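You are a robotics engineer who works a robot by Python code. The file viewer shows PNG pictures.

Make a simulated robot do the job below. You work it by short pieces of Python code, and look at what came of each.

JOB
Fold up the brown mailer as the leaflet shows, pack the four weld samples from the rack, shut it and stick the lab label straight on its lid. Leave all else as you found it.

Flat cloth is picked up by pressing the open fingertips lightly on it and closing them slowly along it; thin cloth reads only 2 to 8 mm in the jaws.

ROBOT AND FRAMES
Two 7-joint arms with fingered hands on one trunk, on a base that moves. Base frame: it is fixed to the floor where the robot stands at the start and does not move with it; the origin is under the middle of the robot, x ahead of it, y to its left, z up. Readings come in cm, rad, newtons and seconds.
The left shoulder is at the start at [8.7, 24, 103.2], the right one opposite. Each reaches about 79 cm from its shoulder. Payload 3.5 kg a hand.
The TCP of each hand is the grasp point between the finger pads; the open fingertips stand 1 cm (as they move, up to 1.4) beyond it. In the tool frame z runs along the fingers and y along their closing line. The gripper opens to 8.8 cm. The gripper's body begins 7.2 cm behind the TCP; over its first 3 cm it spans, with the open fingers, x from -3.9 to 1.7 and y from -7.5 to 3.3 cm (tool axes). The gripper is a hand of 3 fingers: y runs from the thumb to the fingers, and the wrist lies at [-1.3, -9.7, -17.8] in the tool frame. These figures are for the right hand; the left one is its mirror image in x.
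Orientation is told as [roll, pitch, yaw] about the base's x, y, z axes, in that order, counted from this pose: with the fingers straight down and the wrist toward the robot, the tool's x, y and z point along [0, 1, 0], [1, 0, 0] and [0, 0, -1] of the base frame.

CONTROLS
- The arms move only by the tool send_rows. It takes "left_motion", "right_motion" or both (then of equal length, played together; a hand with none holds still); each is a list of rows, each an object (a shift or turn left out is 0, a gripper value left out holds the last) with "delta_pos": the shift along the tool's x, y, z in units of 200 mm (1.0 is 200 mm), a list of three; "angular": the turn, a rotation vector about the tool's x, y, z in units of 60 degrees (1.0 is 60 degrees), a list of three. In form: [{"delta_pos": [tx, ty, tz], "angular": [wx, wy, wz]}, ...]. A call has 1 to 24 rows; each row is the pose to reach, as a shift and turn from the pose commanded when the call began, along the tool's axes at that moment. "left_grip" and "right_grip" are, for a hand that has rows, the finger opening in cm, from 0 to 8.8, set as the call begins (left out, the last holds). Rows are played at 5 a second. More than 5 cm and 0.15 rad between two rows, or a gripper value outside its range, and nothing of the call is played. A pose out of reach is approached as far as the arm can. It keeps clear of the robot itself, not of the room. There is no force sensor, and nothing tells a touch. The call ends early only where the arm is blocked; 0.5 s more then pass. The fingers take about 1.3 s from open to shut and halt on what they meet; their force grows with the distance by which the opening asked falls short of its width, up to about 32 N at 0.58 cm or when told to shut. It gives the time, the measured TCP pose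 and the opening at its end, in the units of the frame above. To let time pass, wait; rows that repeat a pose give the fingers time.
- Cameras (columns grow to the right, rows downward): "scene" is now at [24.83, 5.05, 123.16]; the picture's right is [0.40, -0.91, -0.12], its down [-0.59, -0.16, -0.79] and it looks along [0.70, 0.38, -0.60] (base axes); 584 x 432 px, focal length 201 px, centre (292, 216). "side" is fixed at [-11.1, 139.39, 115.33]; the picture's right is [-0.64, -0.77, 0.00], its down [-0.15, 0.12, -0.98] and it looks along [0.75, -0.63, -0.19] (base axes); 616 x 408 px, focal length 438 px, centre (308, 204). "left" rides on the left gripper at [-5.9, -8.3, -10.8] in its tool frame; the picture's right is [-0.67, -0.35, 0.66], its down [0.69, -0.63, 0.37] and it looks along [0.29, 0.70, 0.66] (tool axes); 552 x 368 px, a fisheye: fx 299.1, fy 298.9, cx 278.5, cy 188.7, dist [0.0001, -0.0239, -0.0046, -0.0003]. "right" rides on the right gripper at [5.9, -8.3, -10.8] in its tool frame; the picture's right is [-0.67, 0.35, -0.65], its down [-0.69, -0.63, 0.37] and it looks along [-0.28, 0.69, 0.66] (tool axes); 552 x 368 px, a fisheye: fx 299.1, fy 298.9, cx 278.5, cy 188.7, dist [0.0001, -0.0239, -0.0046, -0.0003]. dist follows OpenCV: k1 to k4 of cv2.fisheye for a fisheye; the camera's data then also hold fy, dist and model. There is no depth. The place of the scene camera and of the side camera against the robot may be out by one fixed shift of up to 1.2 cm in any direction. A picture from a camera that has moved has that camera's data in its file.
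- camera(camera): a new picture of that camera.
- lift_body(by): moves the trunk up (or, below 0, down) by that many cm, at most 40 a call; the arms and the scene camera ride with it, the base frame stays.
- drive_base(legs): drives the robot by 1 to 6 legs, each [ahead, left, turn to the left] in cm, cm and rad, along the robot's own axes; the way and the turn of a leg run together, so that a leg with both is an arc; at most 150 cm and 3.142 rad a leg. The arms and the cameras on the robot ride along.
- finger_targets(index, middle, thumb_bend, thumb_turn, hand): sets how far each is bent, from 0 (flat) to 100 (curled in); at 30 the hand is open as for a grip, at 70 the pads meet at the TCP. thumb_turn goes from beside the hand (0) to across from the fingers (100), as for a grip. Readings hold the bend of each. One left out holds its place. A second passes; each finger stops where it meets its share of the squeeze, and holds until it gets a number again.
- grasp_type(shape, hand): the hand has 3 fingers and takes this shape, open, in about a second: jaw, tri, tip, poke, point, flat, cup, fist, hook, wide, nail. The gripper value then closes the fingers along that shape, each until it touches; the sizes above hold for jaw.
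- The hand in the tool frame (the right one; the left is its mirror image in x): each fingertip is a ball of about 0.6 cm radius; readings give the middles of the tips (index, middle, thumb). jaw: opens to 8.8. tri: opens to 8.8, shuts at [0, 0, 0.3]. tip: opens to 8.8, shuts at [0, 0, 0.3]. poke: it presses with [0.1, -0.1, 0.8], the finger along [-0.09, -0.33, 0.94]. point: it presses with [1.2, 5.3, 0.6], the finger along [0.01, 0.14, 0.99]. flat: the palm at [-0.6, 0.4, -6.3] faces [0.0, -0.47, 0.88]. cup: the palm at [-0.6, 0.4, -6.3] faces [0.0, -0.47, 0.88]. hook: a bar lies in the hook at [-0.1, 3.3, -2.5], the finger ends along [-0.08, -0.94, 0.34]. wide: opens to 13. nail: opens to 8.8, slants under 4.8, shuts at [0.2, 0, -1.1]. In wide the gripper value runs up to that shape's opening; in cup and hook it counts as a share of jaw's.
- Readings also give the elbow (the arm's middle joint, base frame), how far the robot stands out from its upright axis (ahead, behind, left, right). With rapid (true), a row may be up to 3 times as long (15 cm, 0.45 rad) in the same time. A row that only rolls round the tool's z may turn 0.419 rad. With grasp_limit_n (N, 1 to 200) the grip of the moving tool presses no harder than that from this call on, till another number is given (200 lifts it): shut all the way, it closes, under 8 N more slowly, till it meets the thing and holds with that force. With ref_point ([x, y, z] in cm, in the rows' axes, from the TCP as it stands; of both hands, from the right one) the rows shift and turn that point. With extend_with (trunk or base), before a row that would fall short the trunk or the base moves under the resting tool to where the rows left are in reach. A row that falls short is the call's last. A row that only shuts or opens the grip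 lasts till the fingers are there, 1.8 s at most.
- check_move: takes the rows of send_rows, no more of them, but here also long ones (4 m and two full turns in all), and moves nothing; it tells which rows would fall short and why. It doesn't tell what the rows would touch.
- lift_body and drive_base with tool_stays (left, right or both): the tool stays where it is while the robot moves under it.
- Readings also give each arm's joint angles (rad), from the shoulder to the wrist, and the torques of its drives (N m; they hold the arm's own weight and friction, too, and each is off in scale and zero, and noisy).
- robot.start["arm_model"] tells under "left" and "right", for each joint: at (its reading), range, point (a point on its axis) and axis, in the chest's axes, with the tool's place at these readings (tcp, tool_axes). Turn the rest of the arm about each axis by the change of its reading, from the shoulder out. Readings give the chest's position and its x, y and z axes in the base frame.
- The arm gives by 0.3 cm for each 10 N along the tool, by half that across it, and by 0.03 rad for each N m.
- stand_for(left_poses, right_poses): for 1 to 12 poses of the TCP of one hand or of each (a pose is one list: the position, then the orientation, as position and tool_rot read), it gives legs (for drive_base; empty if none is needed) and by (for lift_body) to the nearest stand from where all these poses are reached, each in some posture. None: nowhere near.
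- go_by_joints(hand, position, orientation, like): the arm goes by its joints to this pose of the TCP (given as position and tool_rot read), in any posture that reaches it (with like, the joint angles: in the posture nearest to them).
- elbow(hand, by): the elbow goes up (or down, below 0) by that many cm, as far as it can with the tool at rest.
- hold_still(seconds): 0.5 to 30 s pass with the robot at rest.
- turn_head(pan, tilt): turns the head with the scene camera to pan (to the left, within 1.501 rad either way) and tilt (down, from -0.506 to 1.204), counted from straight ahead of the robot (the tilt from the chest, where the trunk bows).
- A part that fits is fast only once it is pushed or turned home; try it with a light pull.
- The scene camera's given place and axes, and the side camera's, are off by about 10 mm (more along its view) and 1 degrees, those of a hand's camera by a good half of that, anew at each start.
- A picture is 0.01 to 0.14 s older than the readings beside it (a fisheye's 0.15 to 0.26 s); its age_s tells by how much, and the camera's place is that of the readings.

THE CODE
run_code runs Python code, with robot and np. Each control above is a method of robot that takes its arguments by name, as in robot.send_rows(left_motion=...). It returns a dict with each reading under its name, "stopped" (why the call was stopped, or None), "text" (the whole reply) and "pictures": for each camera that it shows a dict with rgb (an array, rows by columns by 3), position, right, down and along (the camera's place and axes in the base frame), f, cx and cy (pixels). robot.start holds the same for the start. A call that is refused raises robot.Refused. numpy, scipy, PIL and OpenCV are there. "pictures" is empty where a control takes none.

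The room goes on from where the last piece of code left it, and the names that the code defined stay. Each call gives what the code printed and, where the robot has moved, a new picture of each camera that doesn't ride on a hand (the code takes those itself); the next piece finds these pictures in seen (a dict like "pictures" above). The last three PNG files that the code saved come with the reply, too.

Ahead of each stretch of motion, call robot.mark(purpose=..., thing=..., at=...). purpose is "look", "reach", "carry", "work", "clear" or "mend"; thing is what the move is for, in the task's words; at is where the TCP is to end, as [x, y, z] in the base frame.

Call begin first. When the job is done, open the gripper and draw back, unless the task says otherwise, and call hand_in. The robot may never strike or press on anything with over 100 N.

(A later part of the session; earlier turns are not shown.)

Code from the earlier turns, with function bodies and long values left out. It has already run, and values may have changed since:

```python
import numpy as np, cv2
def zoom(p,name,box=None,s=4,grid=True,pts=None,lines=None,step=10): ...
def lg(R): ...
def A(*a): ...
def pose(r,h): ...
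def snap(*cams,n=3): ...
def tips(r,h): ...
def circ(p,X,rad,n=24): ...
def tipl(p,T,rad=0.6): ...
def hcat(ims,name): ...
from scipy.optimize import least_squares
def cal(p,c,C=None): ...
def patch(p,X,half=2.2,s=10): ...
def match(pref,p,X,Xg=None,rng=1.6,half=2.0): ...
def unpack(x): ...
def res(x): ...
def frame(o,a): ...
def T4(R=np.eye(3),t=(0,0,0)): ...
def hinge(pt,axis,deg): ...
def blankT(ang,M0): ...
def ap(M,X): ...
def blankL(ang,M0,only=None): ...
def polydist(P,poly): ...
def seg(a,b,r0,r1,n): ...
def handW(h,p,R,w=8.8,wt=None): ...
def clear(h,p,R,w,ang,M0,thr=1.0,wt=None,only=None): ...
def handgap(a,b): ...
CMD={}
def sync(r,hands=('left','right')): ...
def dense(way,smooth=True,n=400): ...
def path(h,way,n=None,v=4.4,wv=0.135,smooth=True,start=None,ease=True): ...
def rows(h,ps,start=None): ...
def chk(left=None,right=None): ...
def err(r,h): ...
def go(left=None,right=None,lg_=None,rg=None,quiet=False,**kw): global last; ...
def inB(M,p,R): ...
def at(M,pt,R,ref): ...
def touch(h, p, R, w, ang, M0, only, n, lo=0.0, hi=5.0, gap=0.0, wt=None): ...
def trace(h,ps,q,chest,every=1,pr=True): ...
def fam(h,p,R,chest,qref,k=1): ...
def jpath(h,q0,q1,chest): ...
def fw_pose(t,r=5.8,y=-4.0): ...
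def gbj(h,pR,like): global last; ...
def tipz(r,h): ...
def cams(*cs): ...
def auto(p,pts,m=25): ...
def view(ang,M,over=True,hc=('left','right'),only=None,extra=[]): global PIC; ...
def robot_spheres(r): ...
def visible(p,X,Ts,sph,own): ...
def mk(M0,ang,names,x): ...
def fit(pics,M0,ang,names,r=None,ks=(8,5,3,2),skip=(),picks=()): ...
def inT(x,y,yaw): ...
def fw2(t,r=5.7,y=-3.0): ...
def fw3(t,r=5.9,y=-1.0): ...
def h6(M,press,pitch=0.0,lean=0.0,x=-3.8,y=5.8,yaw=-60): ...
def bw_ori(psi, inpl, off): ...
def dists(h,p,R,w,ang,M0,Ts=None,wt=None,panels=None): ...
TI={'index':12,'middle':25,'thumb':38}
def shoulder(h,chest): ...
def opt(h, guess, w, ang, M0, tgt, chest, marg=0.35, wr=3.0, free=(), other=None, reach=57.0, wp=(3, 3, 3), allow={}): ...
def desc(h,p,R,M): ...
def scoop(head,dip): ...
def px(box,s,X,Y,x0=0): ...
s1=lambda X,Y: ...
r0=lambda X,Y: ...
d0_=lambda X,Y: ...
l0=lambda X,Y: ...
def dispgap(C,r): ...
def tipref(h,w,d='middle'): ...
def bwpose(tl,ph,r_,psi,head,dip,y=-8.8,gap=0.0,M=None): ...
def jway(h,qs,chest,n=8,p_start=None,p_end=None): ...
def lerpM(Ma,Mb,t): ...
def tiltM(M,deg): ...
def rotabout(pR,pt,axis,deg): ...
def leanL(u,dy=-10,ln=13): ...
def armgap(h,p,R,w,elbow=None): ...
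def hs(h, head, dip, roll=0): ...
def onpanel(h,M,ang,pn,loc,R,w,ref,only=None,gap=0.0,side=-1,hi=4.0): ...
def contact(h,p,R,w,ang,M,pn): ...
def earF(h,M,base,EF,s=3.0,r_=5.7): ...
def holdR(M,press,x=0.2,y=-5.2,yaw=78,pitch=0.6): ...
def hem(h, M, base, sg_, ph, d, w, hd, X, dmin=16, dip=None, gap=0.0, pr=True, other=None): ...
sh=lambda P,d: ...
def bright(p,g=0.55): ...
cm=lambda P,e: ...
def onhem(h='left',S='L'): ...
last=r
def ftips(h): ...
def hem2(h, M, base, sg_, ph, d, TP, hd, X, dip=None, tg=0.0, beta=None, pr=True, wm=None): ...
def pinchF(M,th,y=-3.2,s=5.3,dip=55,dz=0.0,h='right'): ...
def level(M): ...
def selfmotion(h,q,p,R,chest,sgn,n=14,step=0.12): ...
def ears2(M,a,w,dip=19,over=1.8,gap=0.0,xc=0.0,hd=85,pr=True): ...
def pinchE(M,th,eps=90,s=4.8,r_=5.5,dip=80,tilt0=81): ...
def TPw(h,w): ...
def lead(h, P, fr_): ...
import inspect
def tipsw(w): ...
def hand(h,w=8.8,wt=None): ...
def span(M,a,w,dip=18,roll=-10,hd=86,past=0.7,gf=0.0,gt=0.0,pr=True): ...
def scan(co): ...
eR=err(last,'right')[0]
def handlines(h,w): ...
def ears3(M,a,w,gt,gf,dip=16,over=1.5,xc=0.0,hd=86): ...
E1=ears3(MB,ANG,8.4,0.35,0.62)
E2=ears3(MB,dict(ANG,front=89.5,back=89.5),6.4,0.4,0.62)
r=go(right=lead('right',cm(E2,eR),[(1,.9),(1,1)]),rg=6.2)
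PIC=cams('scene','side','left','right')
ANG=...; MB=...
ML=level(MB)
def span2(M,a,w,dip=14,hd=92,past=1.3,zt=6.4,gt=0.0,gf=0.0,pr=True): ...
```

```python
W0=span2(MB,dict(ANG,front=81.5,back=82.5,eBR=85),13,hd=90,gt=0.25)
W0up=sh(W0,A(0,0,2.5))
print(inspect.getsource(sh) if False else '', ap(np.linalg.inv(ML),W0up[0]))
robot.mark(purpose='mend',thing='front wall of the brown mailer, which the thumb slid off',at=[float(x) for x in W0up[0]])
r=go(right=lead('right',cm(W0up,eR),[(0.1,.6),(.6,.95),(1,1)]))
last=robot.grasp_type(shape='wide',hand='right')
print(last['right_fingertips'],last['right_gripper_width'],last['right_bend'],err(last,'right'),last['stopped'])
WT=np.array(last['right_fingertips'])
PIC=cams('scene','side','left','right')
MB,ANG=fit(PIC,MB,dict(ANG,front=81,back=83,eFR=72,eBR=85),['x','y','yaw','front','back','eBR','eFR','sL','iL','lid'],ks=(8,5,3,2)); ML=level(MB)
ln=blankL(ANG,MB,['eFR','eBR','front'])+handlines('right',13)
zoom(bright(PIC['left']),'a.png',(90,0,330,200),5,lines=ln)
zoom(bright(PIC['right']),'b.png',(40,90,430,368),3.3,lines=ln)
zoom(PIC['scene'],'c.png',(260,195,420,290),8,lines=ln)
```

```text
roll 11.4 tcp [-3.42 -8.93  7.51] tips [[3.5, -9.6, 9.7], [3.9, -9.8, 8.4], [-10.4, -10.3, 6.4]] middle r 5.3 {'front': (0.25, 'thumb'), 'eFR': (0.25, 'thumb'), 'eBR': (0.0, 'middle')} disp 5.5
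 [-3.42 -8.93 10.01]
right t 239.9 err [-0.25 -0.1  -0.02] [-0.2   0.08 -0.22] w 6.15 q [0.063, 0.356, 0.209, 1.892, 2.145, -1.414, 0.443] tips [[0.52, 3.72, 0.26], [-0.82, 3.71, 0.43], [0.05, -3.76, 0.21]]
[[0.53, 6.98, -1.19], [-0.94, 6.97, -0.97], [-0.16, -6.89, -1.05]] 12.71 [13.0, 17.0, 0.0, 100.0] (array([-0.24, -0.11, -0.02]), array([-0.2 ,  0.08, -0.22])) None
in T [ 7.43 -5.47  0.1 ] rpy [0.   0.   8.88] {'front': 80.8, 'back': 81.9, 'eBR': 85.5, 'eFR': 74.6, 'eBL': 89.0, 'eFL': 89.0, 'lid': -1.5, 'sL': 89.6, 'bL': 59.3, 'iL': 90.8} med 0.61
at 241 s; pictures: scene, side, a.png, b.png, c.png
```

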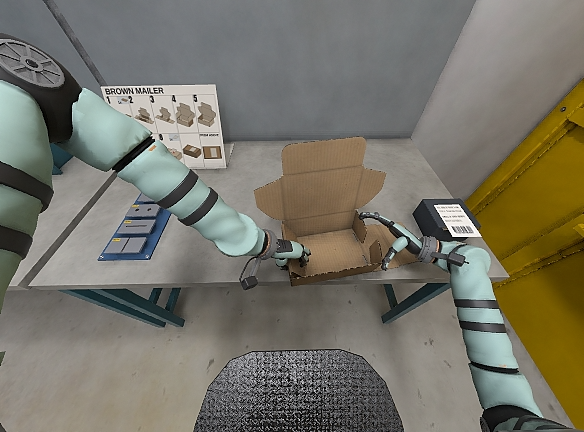

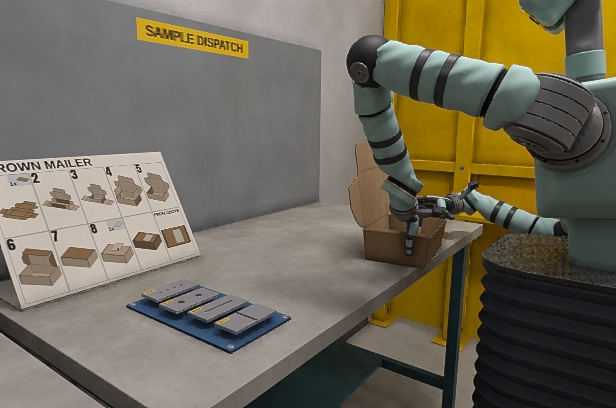

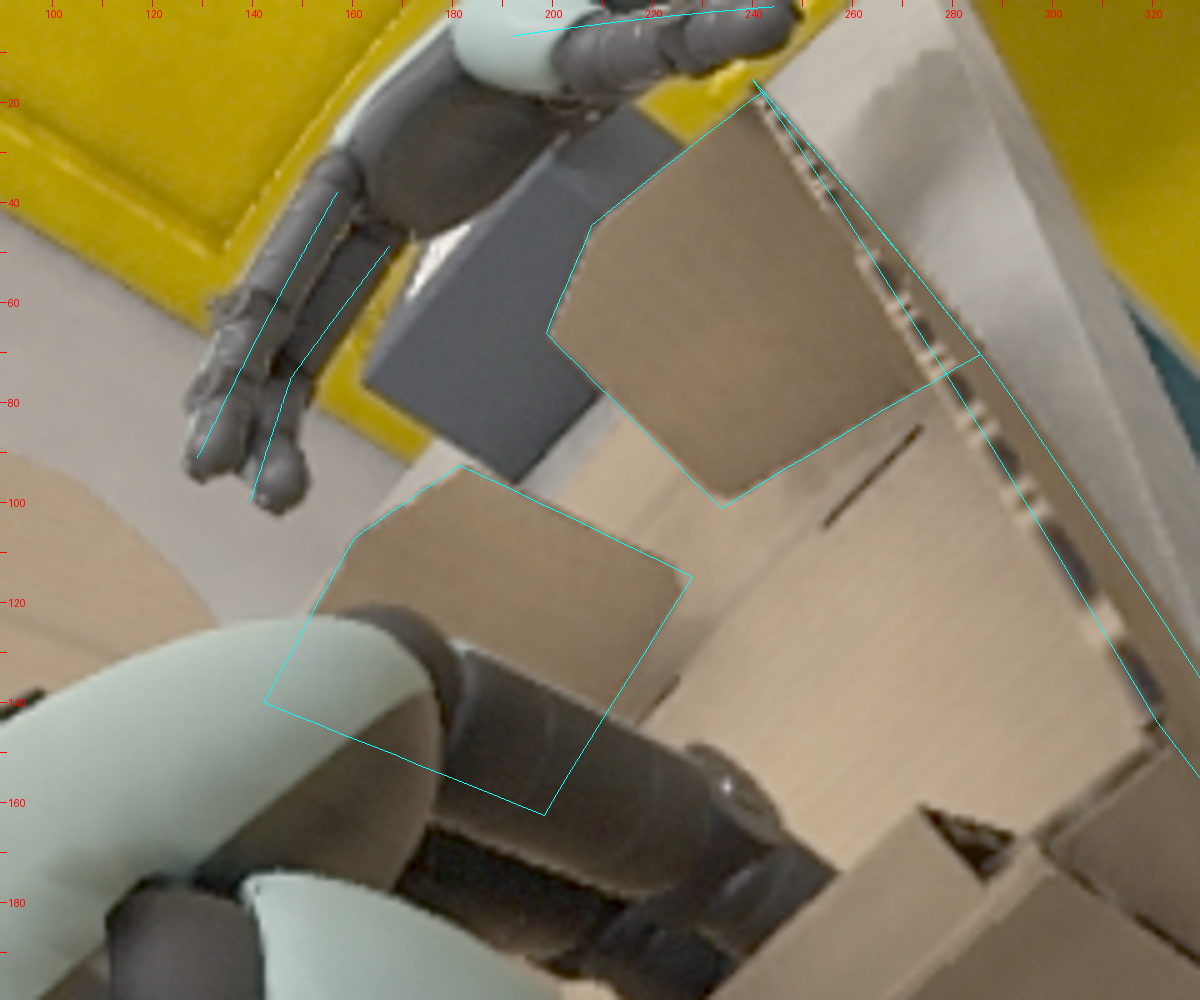

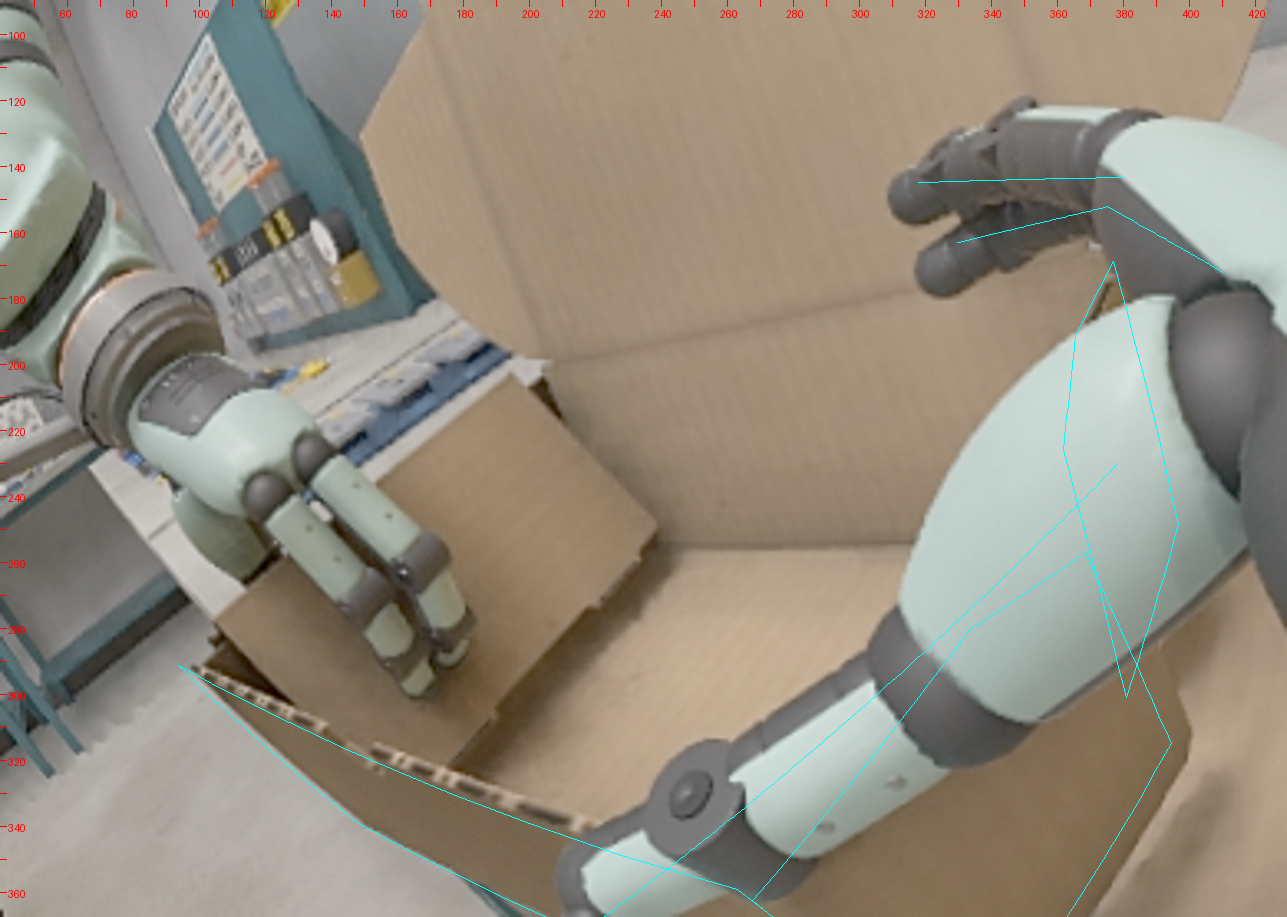

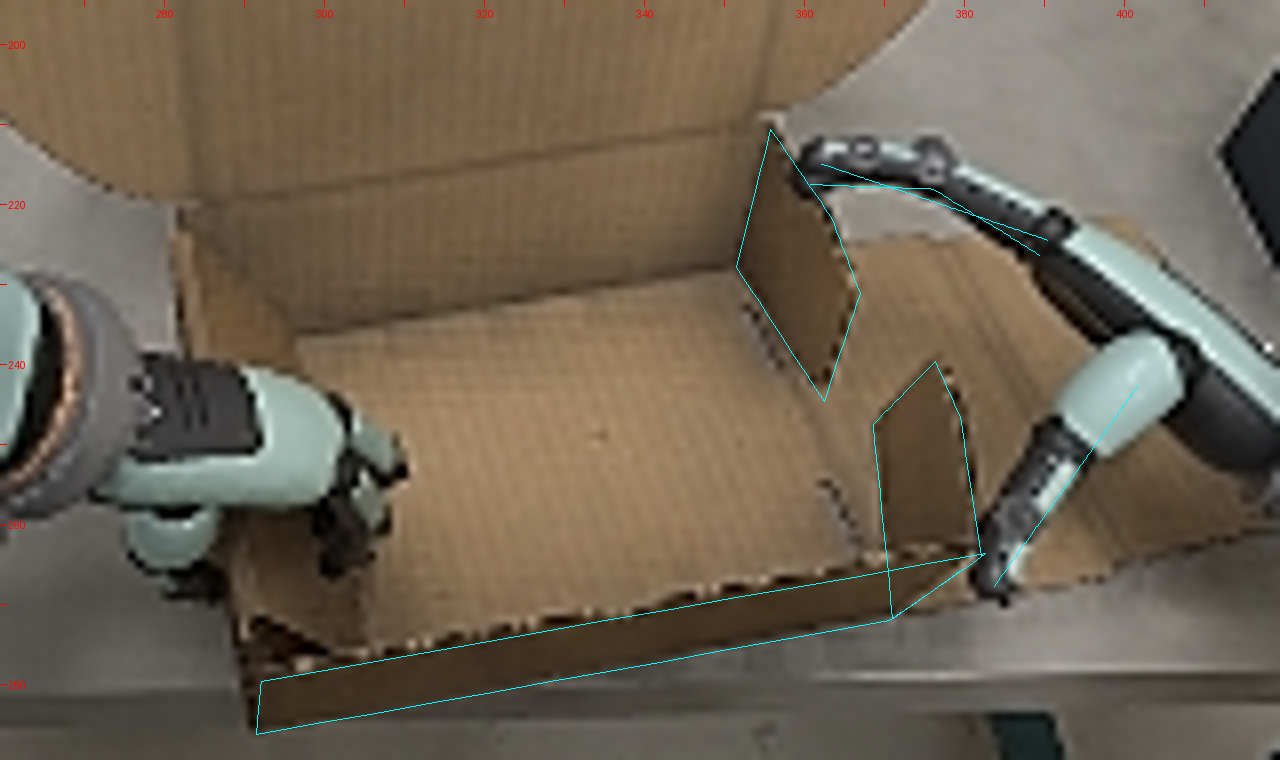

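```python
Wa=span2(MB,ANG,13,hd=90,past=1.05,zt=6.0,gt=0.75,gf=0.5)
Wb=span2(MB,ANG,13,hd=90,past=1.05,zt=5.9,gt=0.1,gf=0.0)
Wb=sh(Wb,A(0,0,-0.6))
print(ap(np.linalg.inv(ML),Wb[0]))
robot.mark(purpose='work',thing='long walls of the brown mailer, held upright',at=[float(x) for x in Wb[0]])
Wa_,Wb_=cm(Wa,eR),cm(Wb,eR)
Rr=lead('right',Wa_,[(.9,.45),(1,1)])+[((Wa_[0]+Wb_[0])/2+ML[:3,0]*0.2,Wb_[1]),Wb_]
r=go(right=Rr)
print(err(r,'right')[0]-eR,r['right_joint torques'],r['left_gripper_width'])
PIC=cams('scene','side','left','right')
MB,ANG=fit(PIC,MB,ANG,['x','y','yaw','front','back','eBR','eFR','sL','iL','lid'],ks=(5,3,2)); ML=level(MB)
print(clear('right',*pose(last,'right'),13,ANG,MB,1))
zoom(bright(PIC['left']),'a.png',(90,0,330,200),5)
zoom(bright(PIC['right']),'b.png',(40,90,430,368),3.3)
zoom(PIC['scene'],'c.png',(260,195,420,290),8)
```

```text
roll 15.0 tcp [-3.96 -9.37  7.62] tips [[2.6, -10.0, 10.2], [3.0, -10.1, 8.7], [-10.6, -10.9, 6.0]] middle r 6.0 {'front': (0.75, 'thumb'), 'eFR': (0.75, 'thumb'), 'eBR': (0.5, 'middle')} disp 5.5
roll 14.5 tcp [-3.05 -9.36  7.47] tips [[3.6, -10.0, 9.9], [3.9, -10.1, 8.5], [-9.7, -10.8, 5.9]] middle r 5.1 {'front': (0.1, 'thumb'), 'eFR': (0.1, 'thumb'), 'eBR': (0.0, 'middle')} disp 4.7
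[-3.05 -9.36  6.87]
right t 242.0 err [-0.29 -0.14  0.01] [ 0.21 -0.39  0.23] w 12.95 q [0.082, 0.302, 0.229, 1.756, 2.21, -1.492, 0.283] tips [[0.48, 7.08, -1.21], [-0.77, 7.1, -1.17], [0.06, -7.09, -1.36]]
[ 0.05  0.01 -0.05] [5.55, 3.27, 1.21, 3.58, 0.17, 0.14, -0.17] 2.97
in T [ 7.51 -5.44  0.1 ] rpy [0.   0.   9.12] {'front': 80.9, 'back': 81.9, 'eBR': 83.5, 'eFR': 77.0, 'eBL': 89.0, 'eFL': 89.0, 'lid': -1.3, 'sL': 89.3, 'bL': 59.3, 'iL': 90.7} med 0.62
{'front': (0.23, 'thumb'), 'eFR': (0.23, 'thumb'), 'eBR': (-0.39, 'middle')}
at 242 s; pictures: scene, side, a.png, b.png, c.png
```

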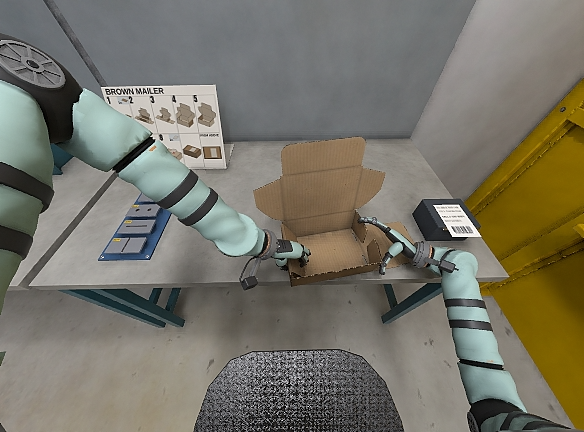

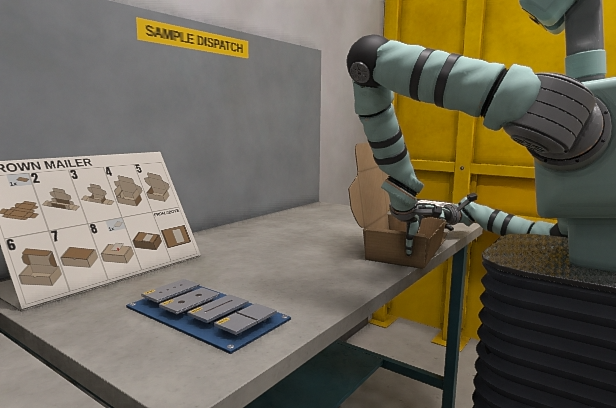

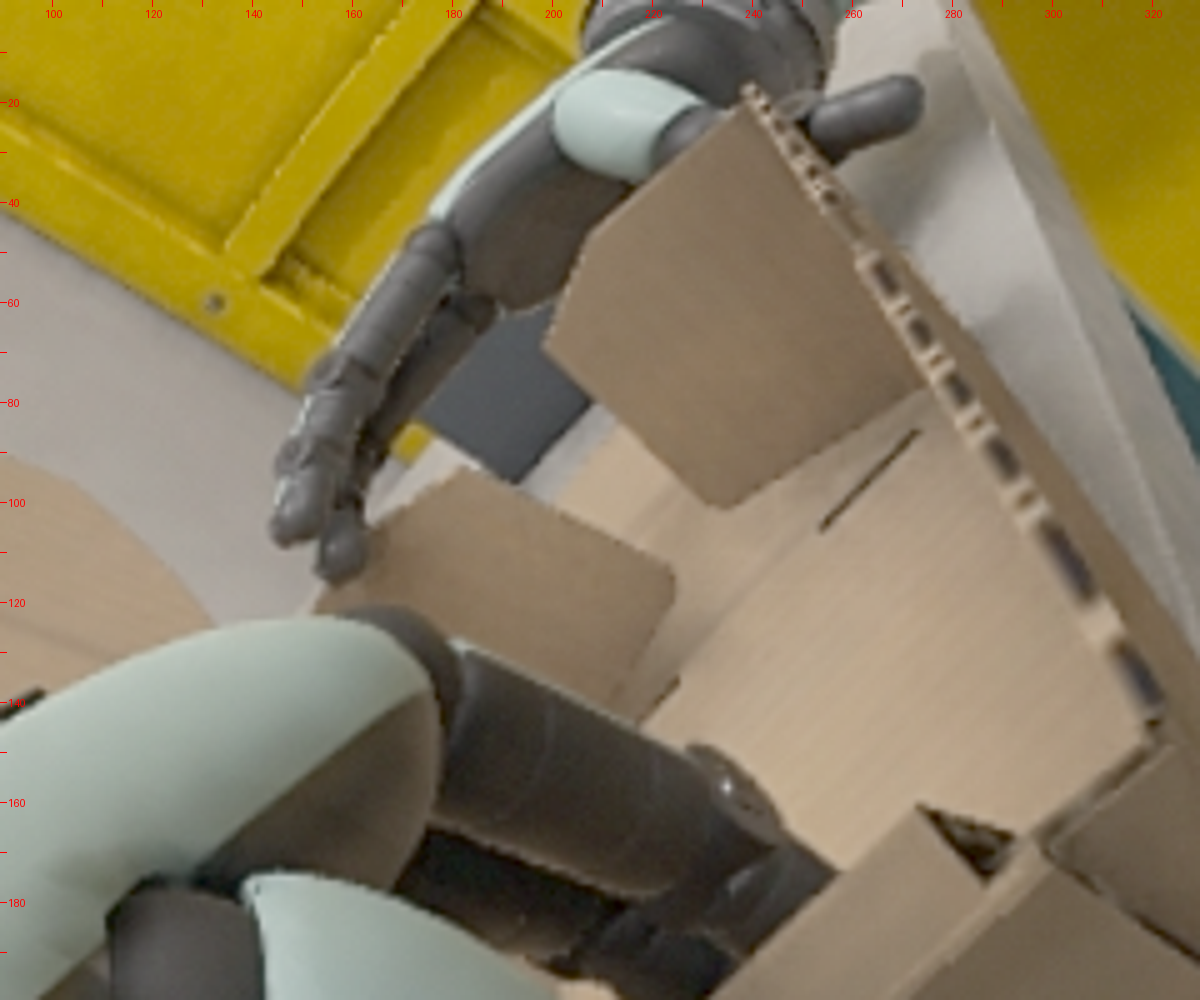

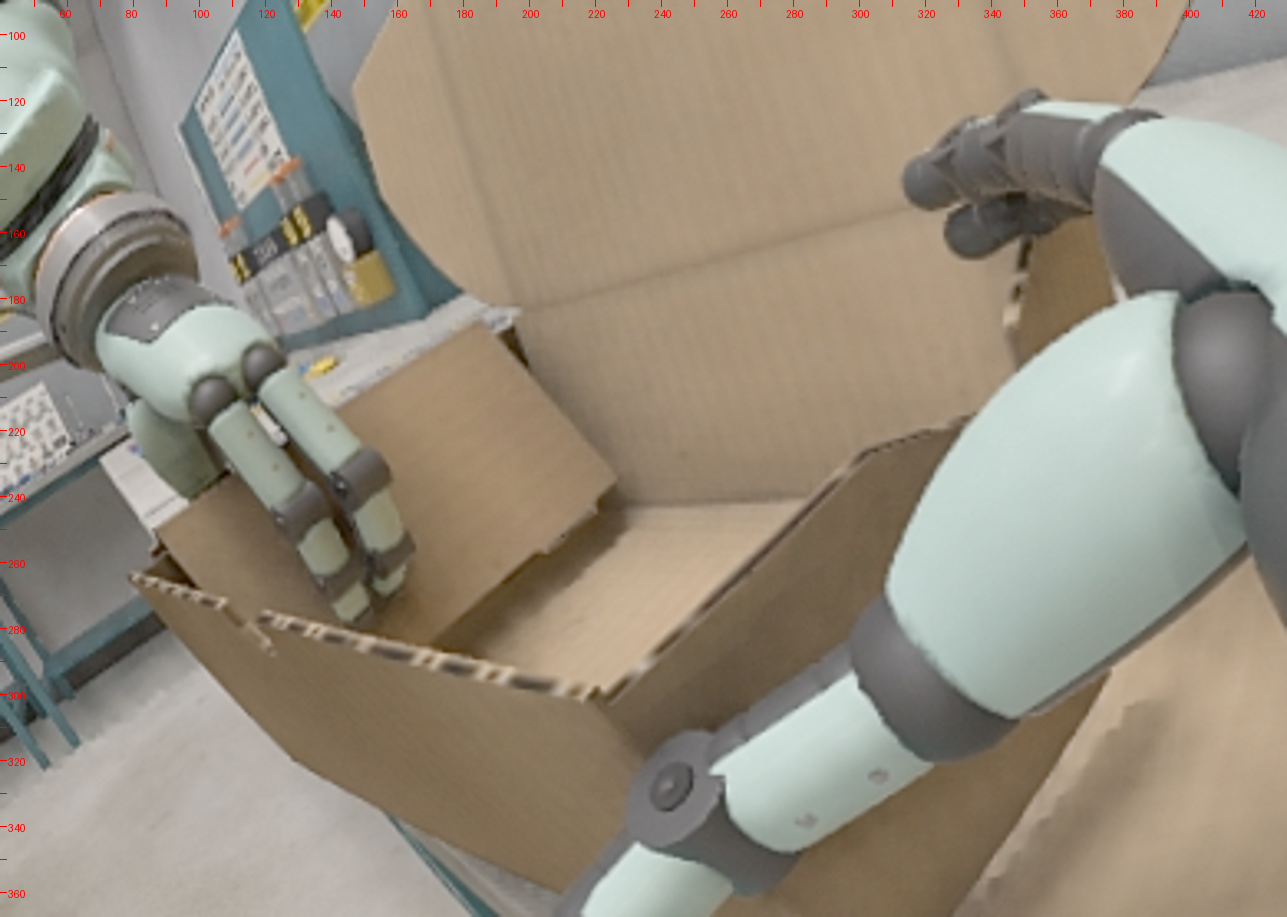

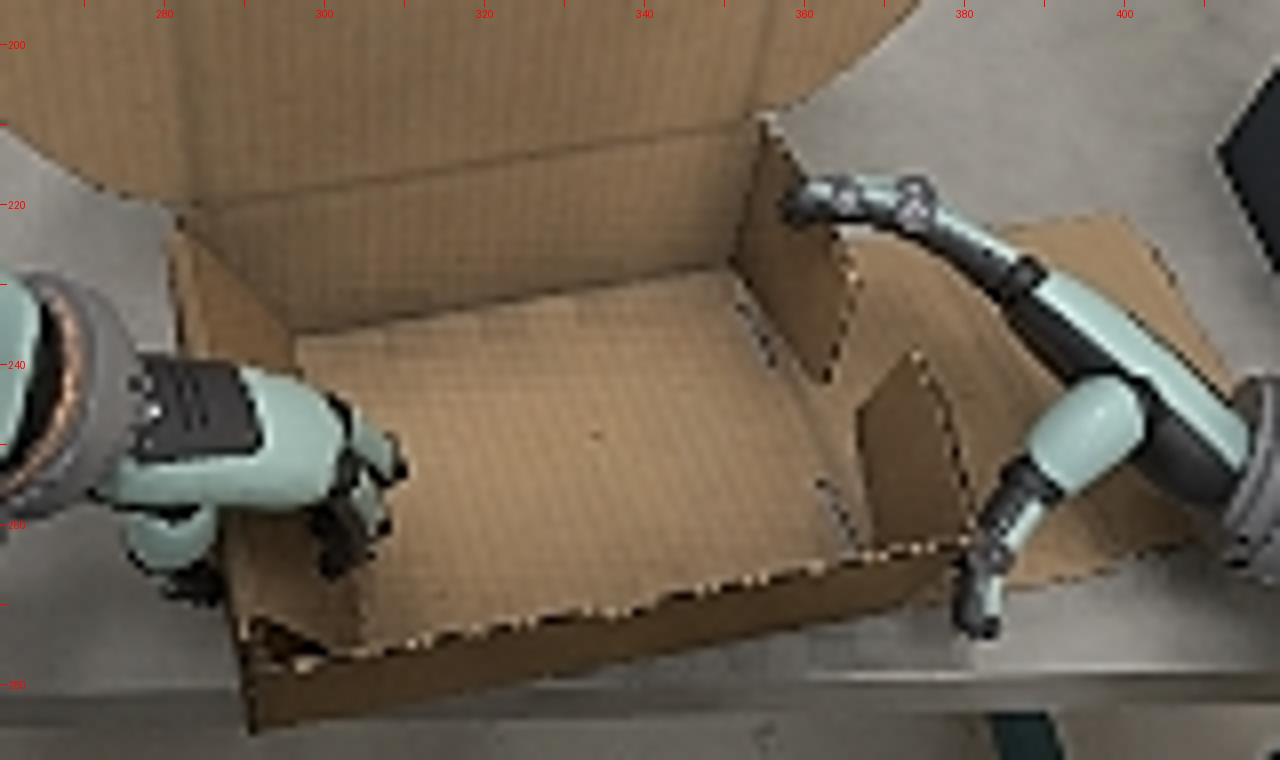

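```python
Wc=sh(CMD['right'],ML[:3,:3]@A(0.1,-0.25,-0.65))
r=go(right=[Wc,Wc],rg=11.0,grasp_limit_n=7)
print(err(r,'right')[0]-eR,r['right_joint torques'],r['left_gripper_width'],r['left_fingertips'])
PIC=cams('scene','side','left','right')
MB,ANG=fit(PIC,MB,dict(ANG,front=85,back=86),['x','y','yaw','front','back','eBR','eFR','sL','bL','iL','lid'],ks=(8,5,3,2)); ML=level(MB)
zoom(bright(PIC['left']),'a.png',(90,0,420,368),3.3)
zoom(bright(PIC['right']),'b.png',(40,90,430,368),3.3)
zoom(PIC['scene'],'c.png',(260,195,420,290),8,lines=blankL(ANG,MB))
```

```text
right t 242.8 err [-0.21 -0.05  0.2 ] [ 0.36 -1.08  0.13] w 12.18 q [0.087, 0.295, 0.232, 1.728, 2.218, -1.499, 0.251] tips [[0.46, 6.29, -0.65], [-0.49, 6.42, -0.57], [-0.05, -6.94, -1.15]]
[0.12 0.09 0.14] [3.82, 2.7, 1.16, 1.95, -0.69, -0.17, 0.02] 2.97 [[-0.5, 2.14, 0.31], [0.9, 2.28, 0.31], [0.0, -1.98, 0.31]]
in T [ 7.51 -5.42  0.1 ] rpy [0.   0.   9.76] {'front': 82.0, 'back': 89.6, 'eBR': 88.3, 'eFR': 79.5, 'eBL': 89.0, 'eFL': 89.0, 'lid': -1.6, 'sL': 88.5, 'bL': 64.0, 'iL': 86.0} med 0.61
at 243 s; pictures: scene, side, a.png, b.png, c.png
```

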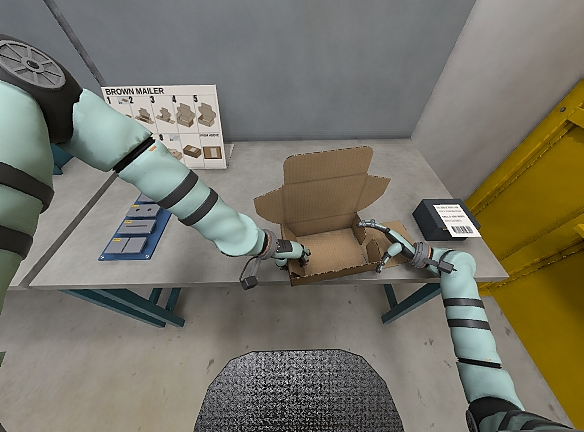

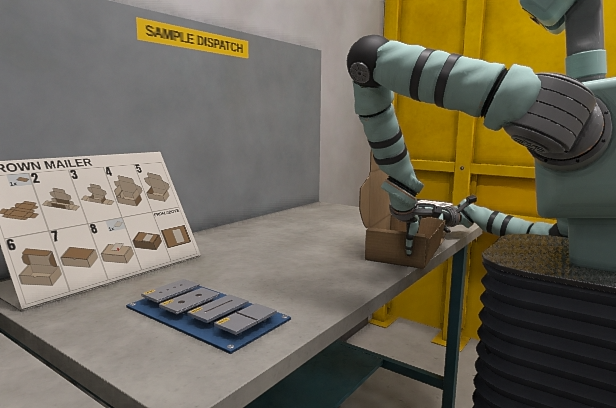

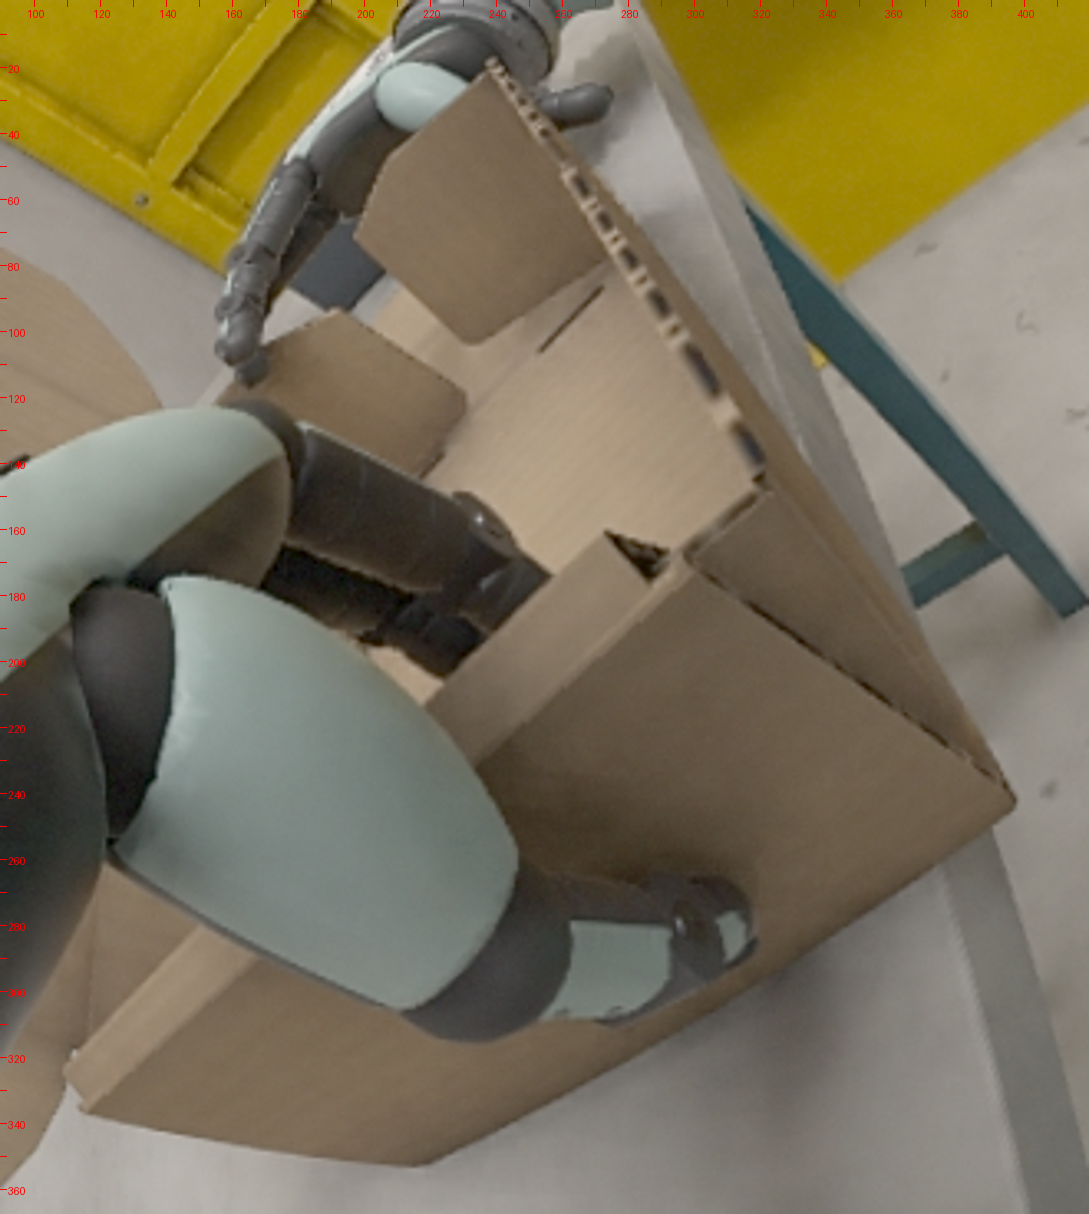

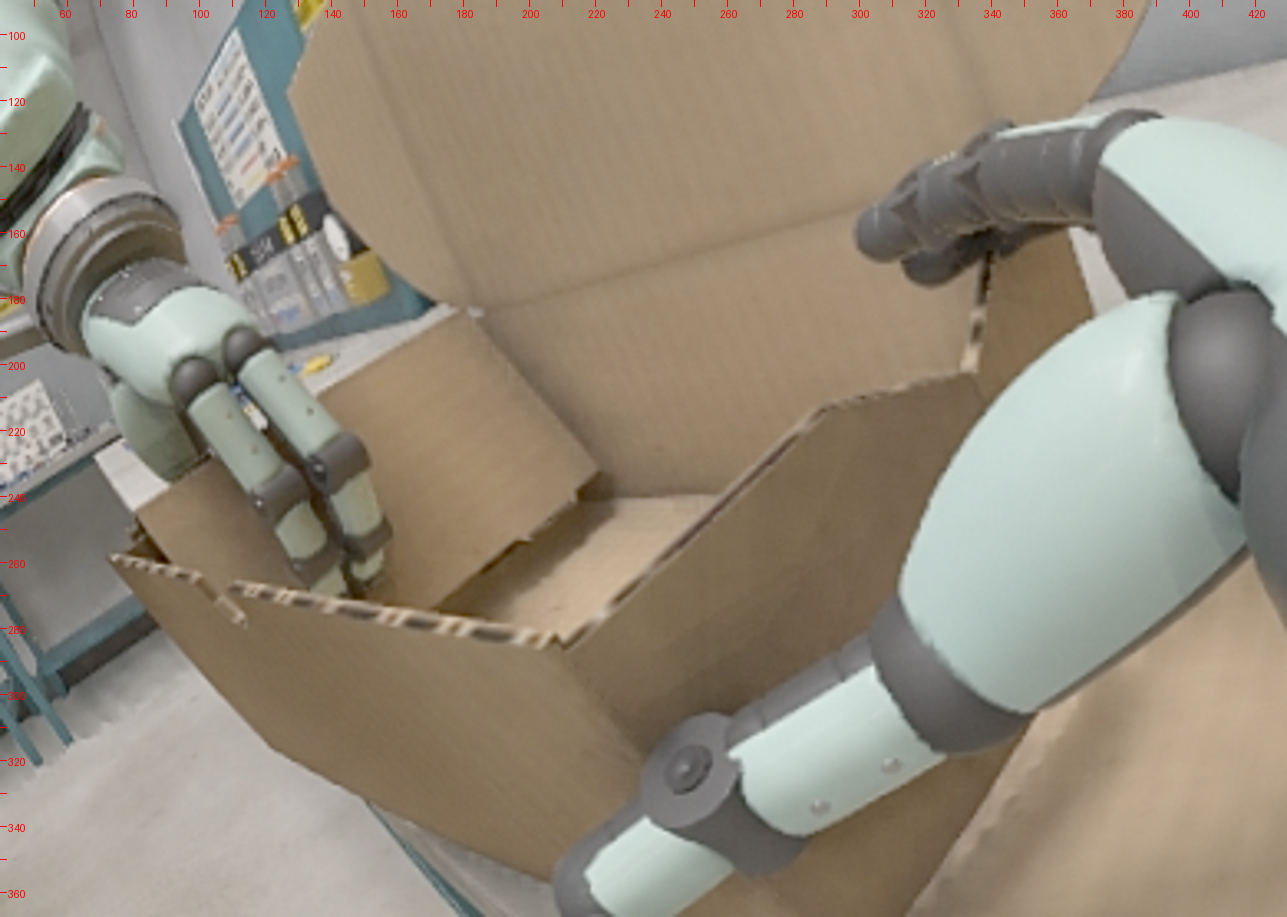

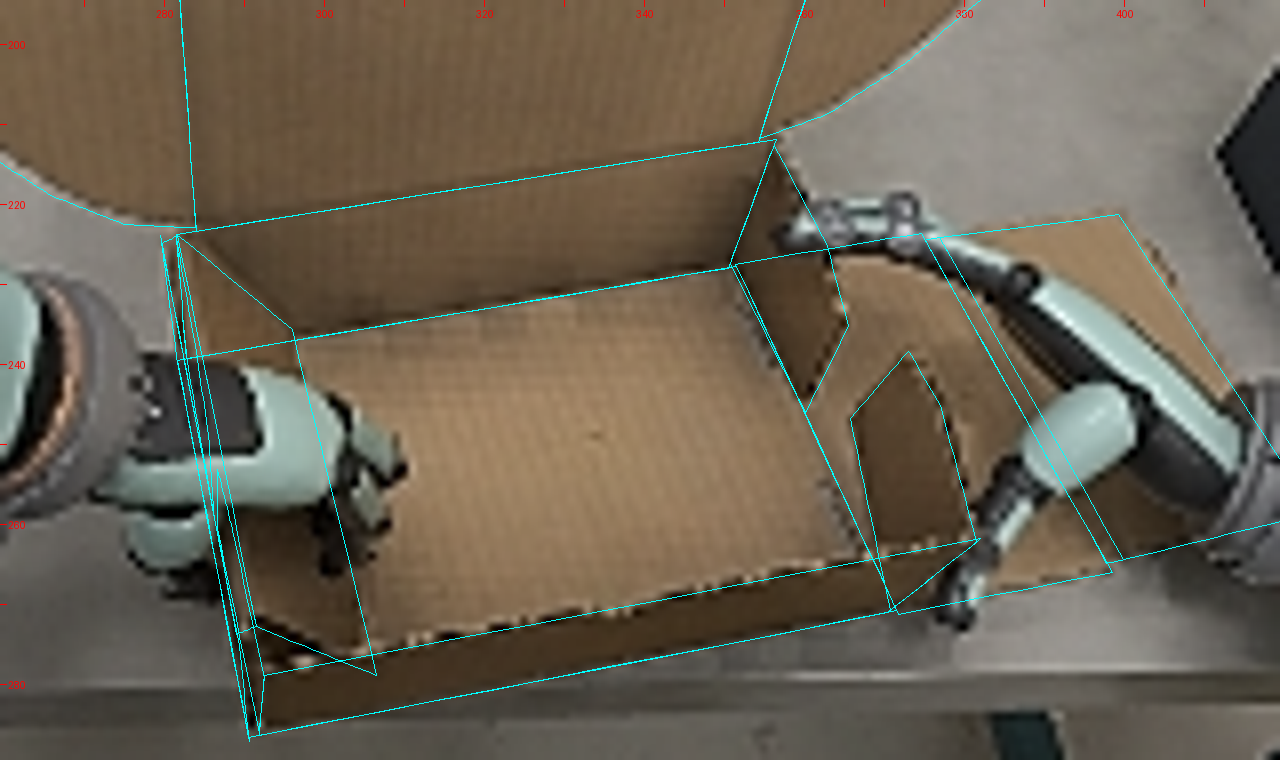

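```python
eL=err(last,'left')[0]; print(eL); onhem()
Lx=sh(CMD['left'],ML[:3,:3]@A(0,-0.5,0.15))
robot.mark(purpose='mend',thing='front ear of the brown mailer, clamped under the hem',at=[float(x) for x in Lx[0]])
r=go(left=[Lx,Lx],lg_=4.2)
print(r['right_gripper_width'],r['right_fingertips'],err(r,'right')[0]-eR)
PIC=cams('scene','side','left','right')
MB,ANG=fit(PIC,MB,dict(ANG,front=85,iL=80),['x','y','yaw','front','back','eBR','eFR','sL','bL','iL','lid'],ks=(8,5,3,2)); ML=level(MB); onhem()
zoom(bright(PIC['left']),'a.png',(90,0,420,368),3.3)
zoom(bright(PIC['right']),'b.png',(40,90,430,368),3.3)
zoom(PIC['scene'],'c.png',(260,195,420,290),8,lines=blankL(ANG,MB))
```

```text
[ 0.26 -0.11  0.22]
tips on inner [[-3.69, 5.47, -0.45], [-2.28, 5.46, -0.45]] thumb on outer [-3.62  3.6  -0.43]
left t 244.0 err [ 0.09 -0.09  0.02] [0.09 0.05 0.04] w 3.75 q [2.051, 0.578, -2.325, 2.082, 2.665, 0.375, -0.974] tips [[-0.52, 2.6, 0.43], [0.88, 2.72, 0.33], [0.04, -2.51, 0.32]]
11.02 [[0.48, 5.61, -0.16], [-0.6, 6.05, -0.41], [0.04, -6.12, -0.52]] [ 0.12  0.06 -0.02]
in T [ 7.61 -5.36  0.1 ] rpy [ 0.    0.   10.01] {'front': 82.2, 'back': 90.4, 'eBR': 89.0, 'eFR': 80.6, 'eBL': 89.0, 'eFL': 89.0, 'lid': -0.6, 'sL': 89.2, 'bL': 65.1, 'iL': 75.9} med 0.57
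tips on inner [[-3.69, 6.06, -0.16], [-2.28, 5.96, -0.2]] thumb on outer [-3.63  3.5  -0.61]
at 244 s; pictures: scene, side, a.png, b.png, c.png
```

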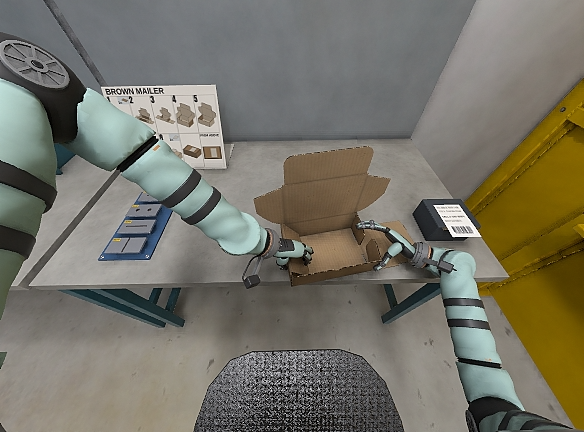

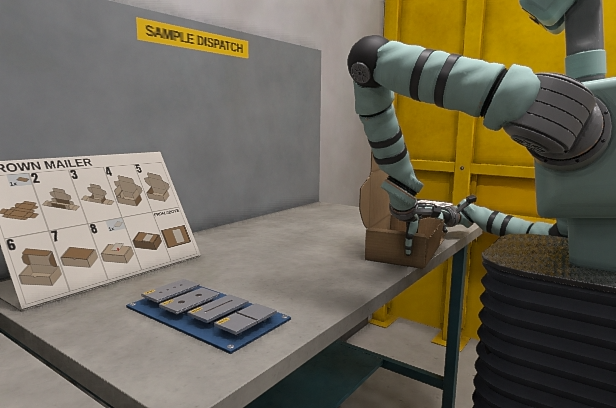

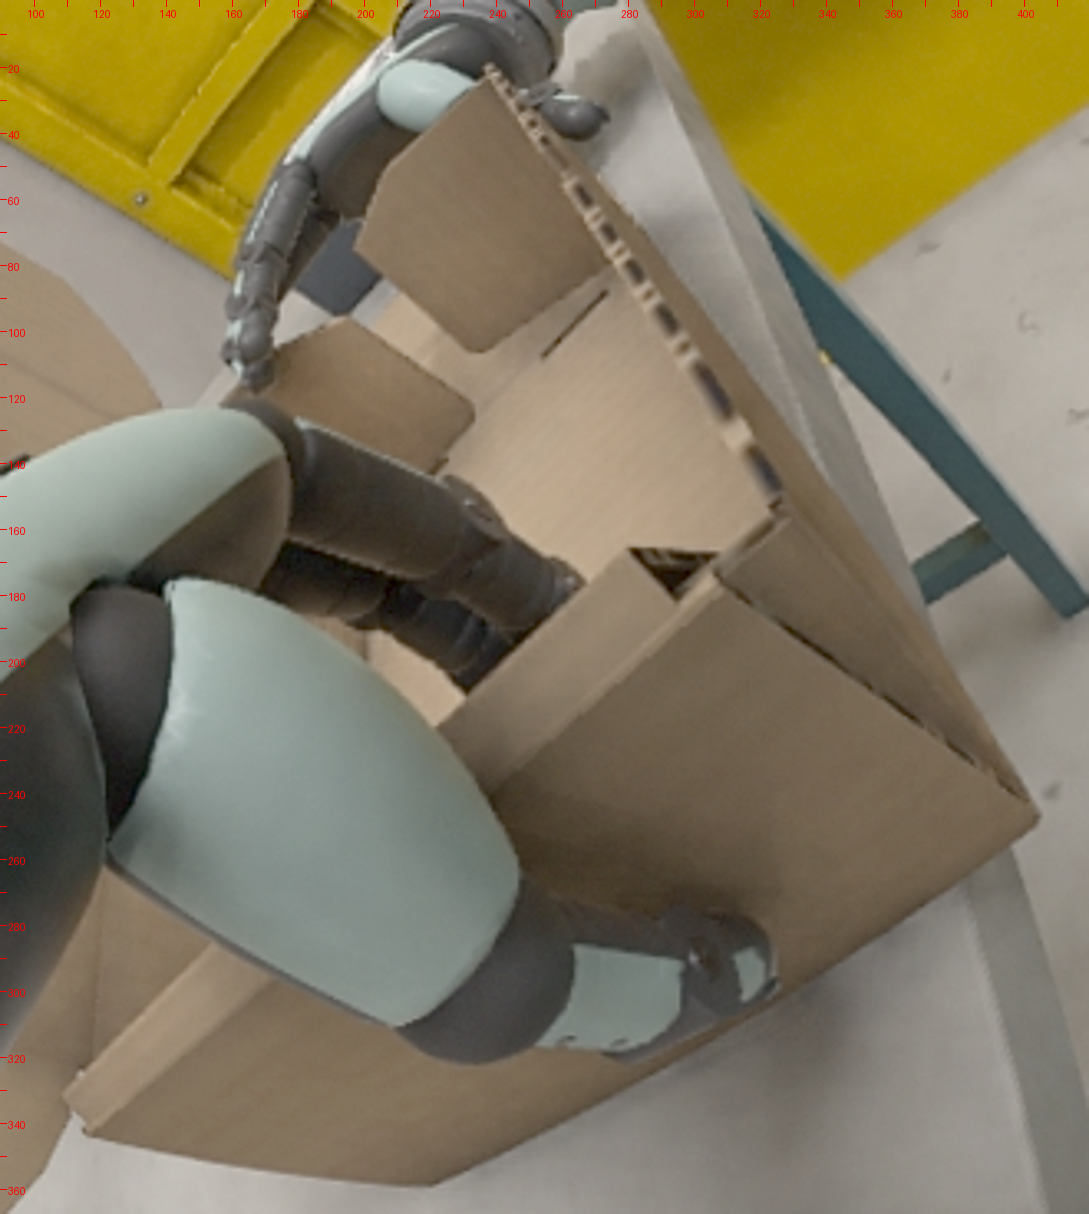

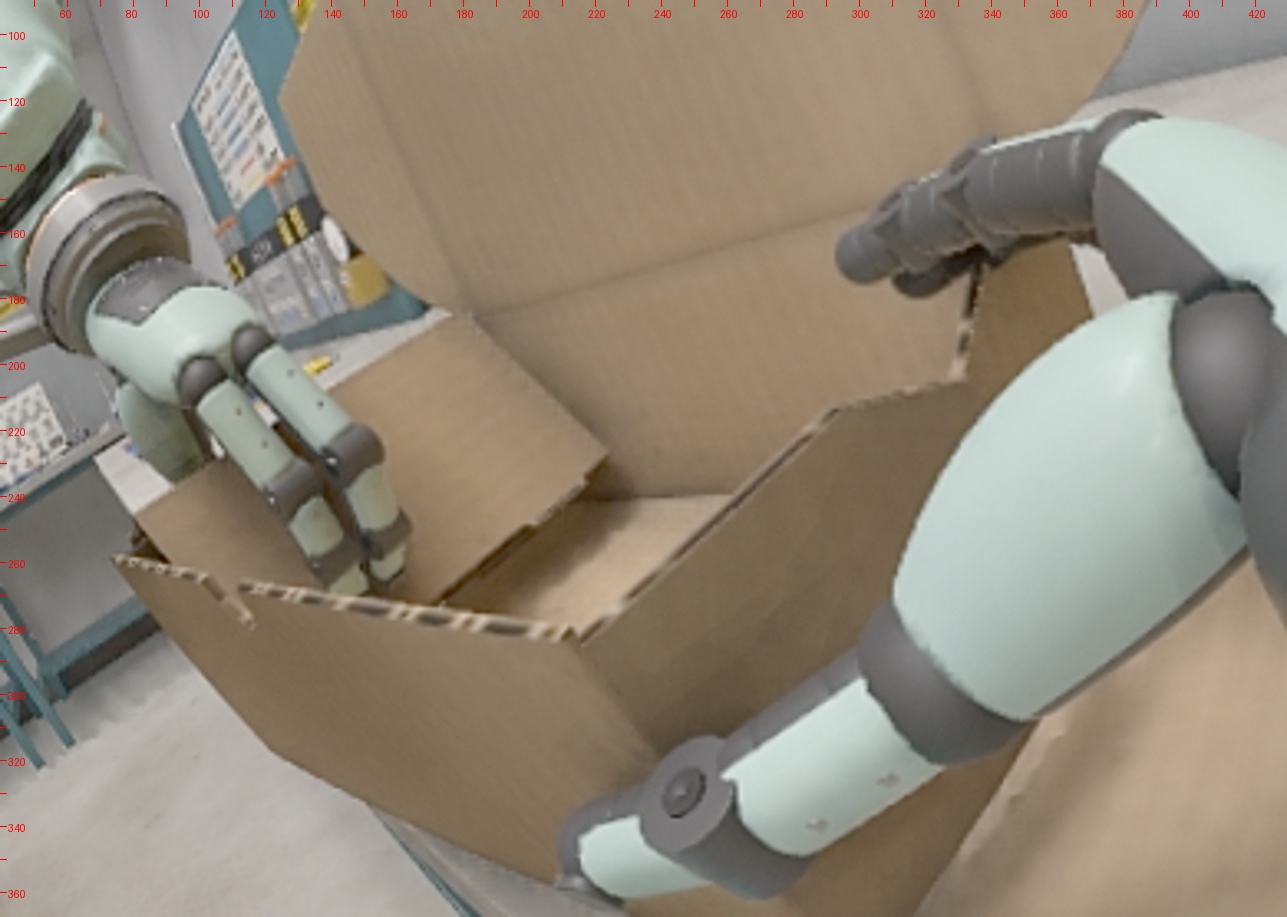

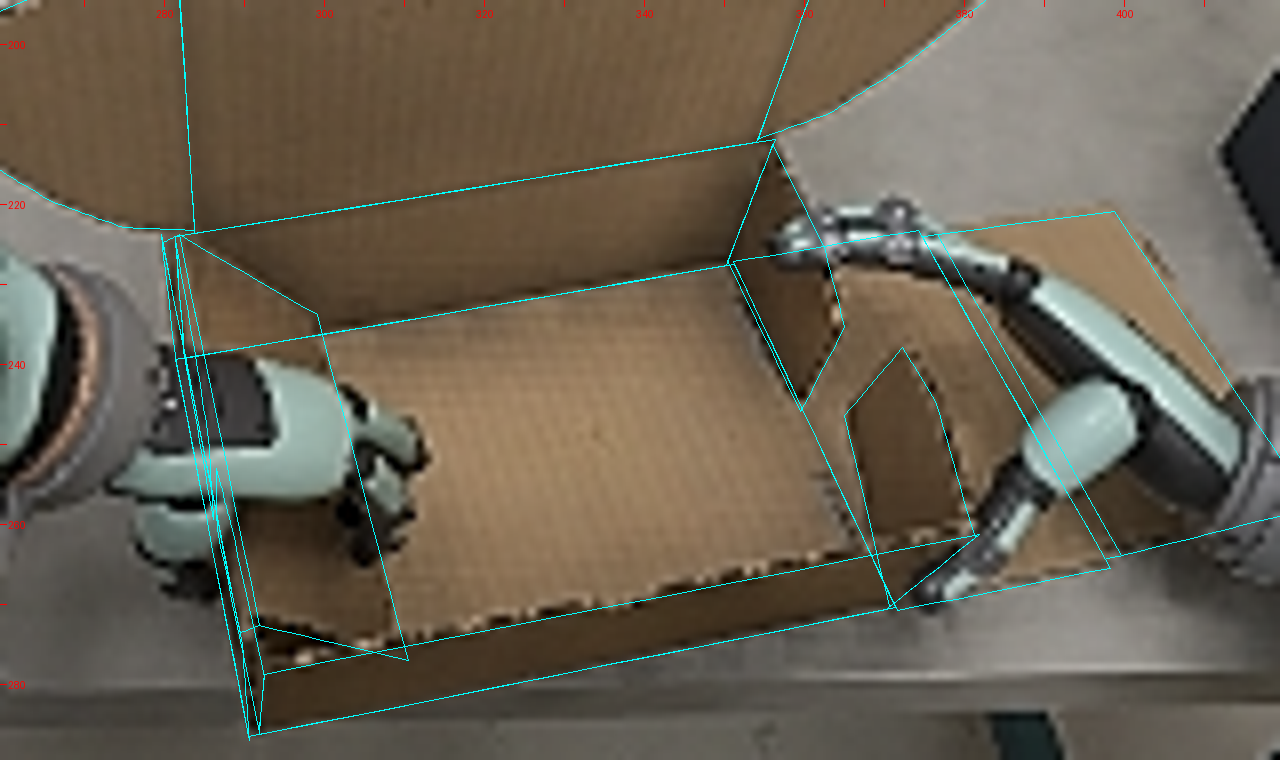

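```python
Mi=np.linalg.inv(MB); print(ap(Mi,tips(last,'right')).round(2))
Ts=blankT(ANG,MB)
print('thumb on front',ap(np.linalg.inv(Ts['front']),tips(last,'right')[2]).round(2),'middle on back ear',ap(np.linalg.inv(Ts['eBR']),tips(last,'right')[1]).round(2))
print(last['right_bend'],last['right_joint torques'])
ln=blankL(ANG,MB,['eFR','eBR','front'])
zoom(bright(PIC['right']),'b.png',(280,130,400,230),10,lines=ln)
zoom(bright(PIC['left']),'a.png',(140,0,300,140),8,lines=ln)
```

```text
[[  2.18  -9.37   8.13]
 [  2.88  -9.85   7.29]
 [ -9.04 -10.3    4.79]]
thumb on front [-12.39 -10.3   -0.95] middle on back ear [ 14.76 -15.52   1.27]
[27.0, 23.0, 0.0, 100.0] [3.62, 2.77, 1.29, 2.78, -0.34, -0.21, -0.03]
at 244 s; pictures: b.png, a.png
```

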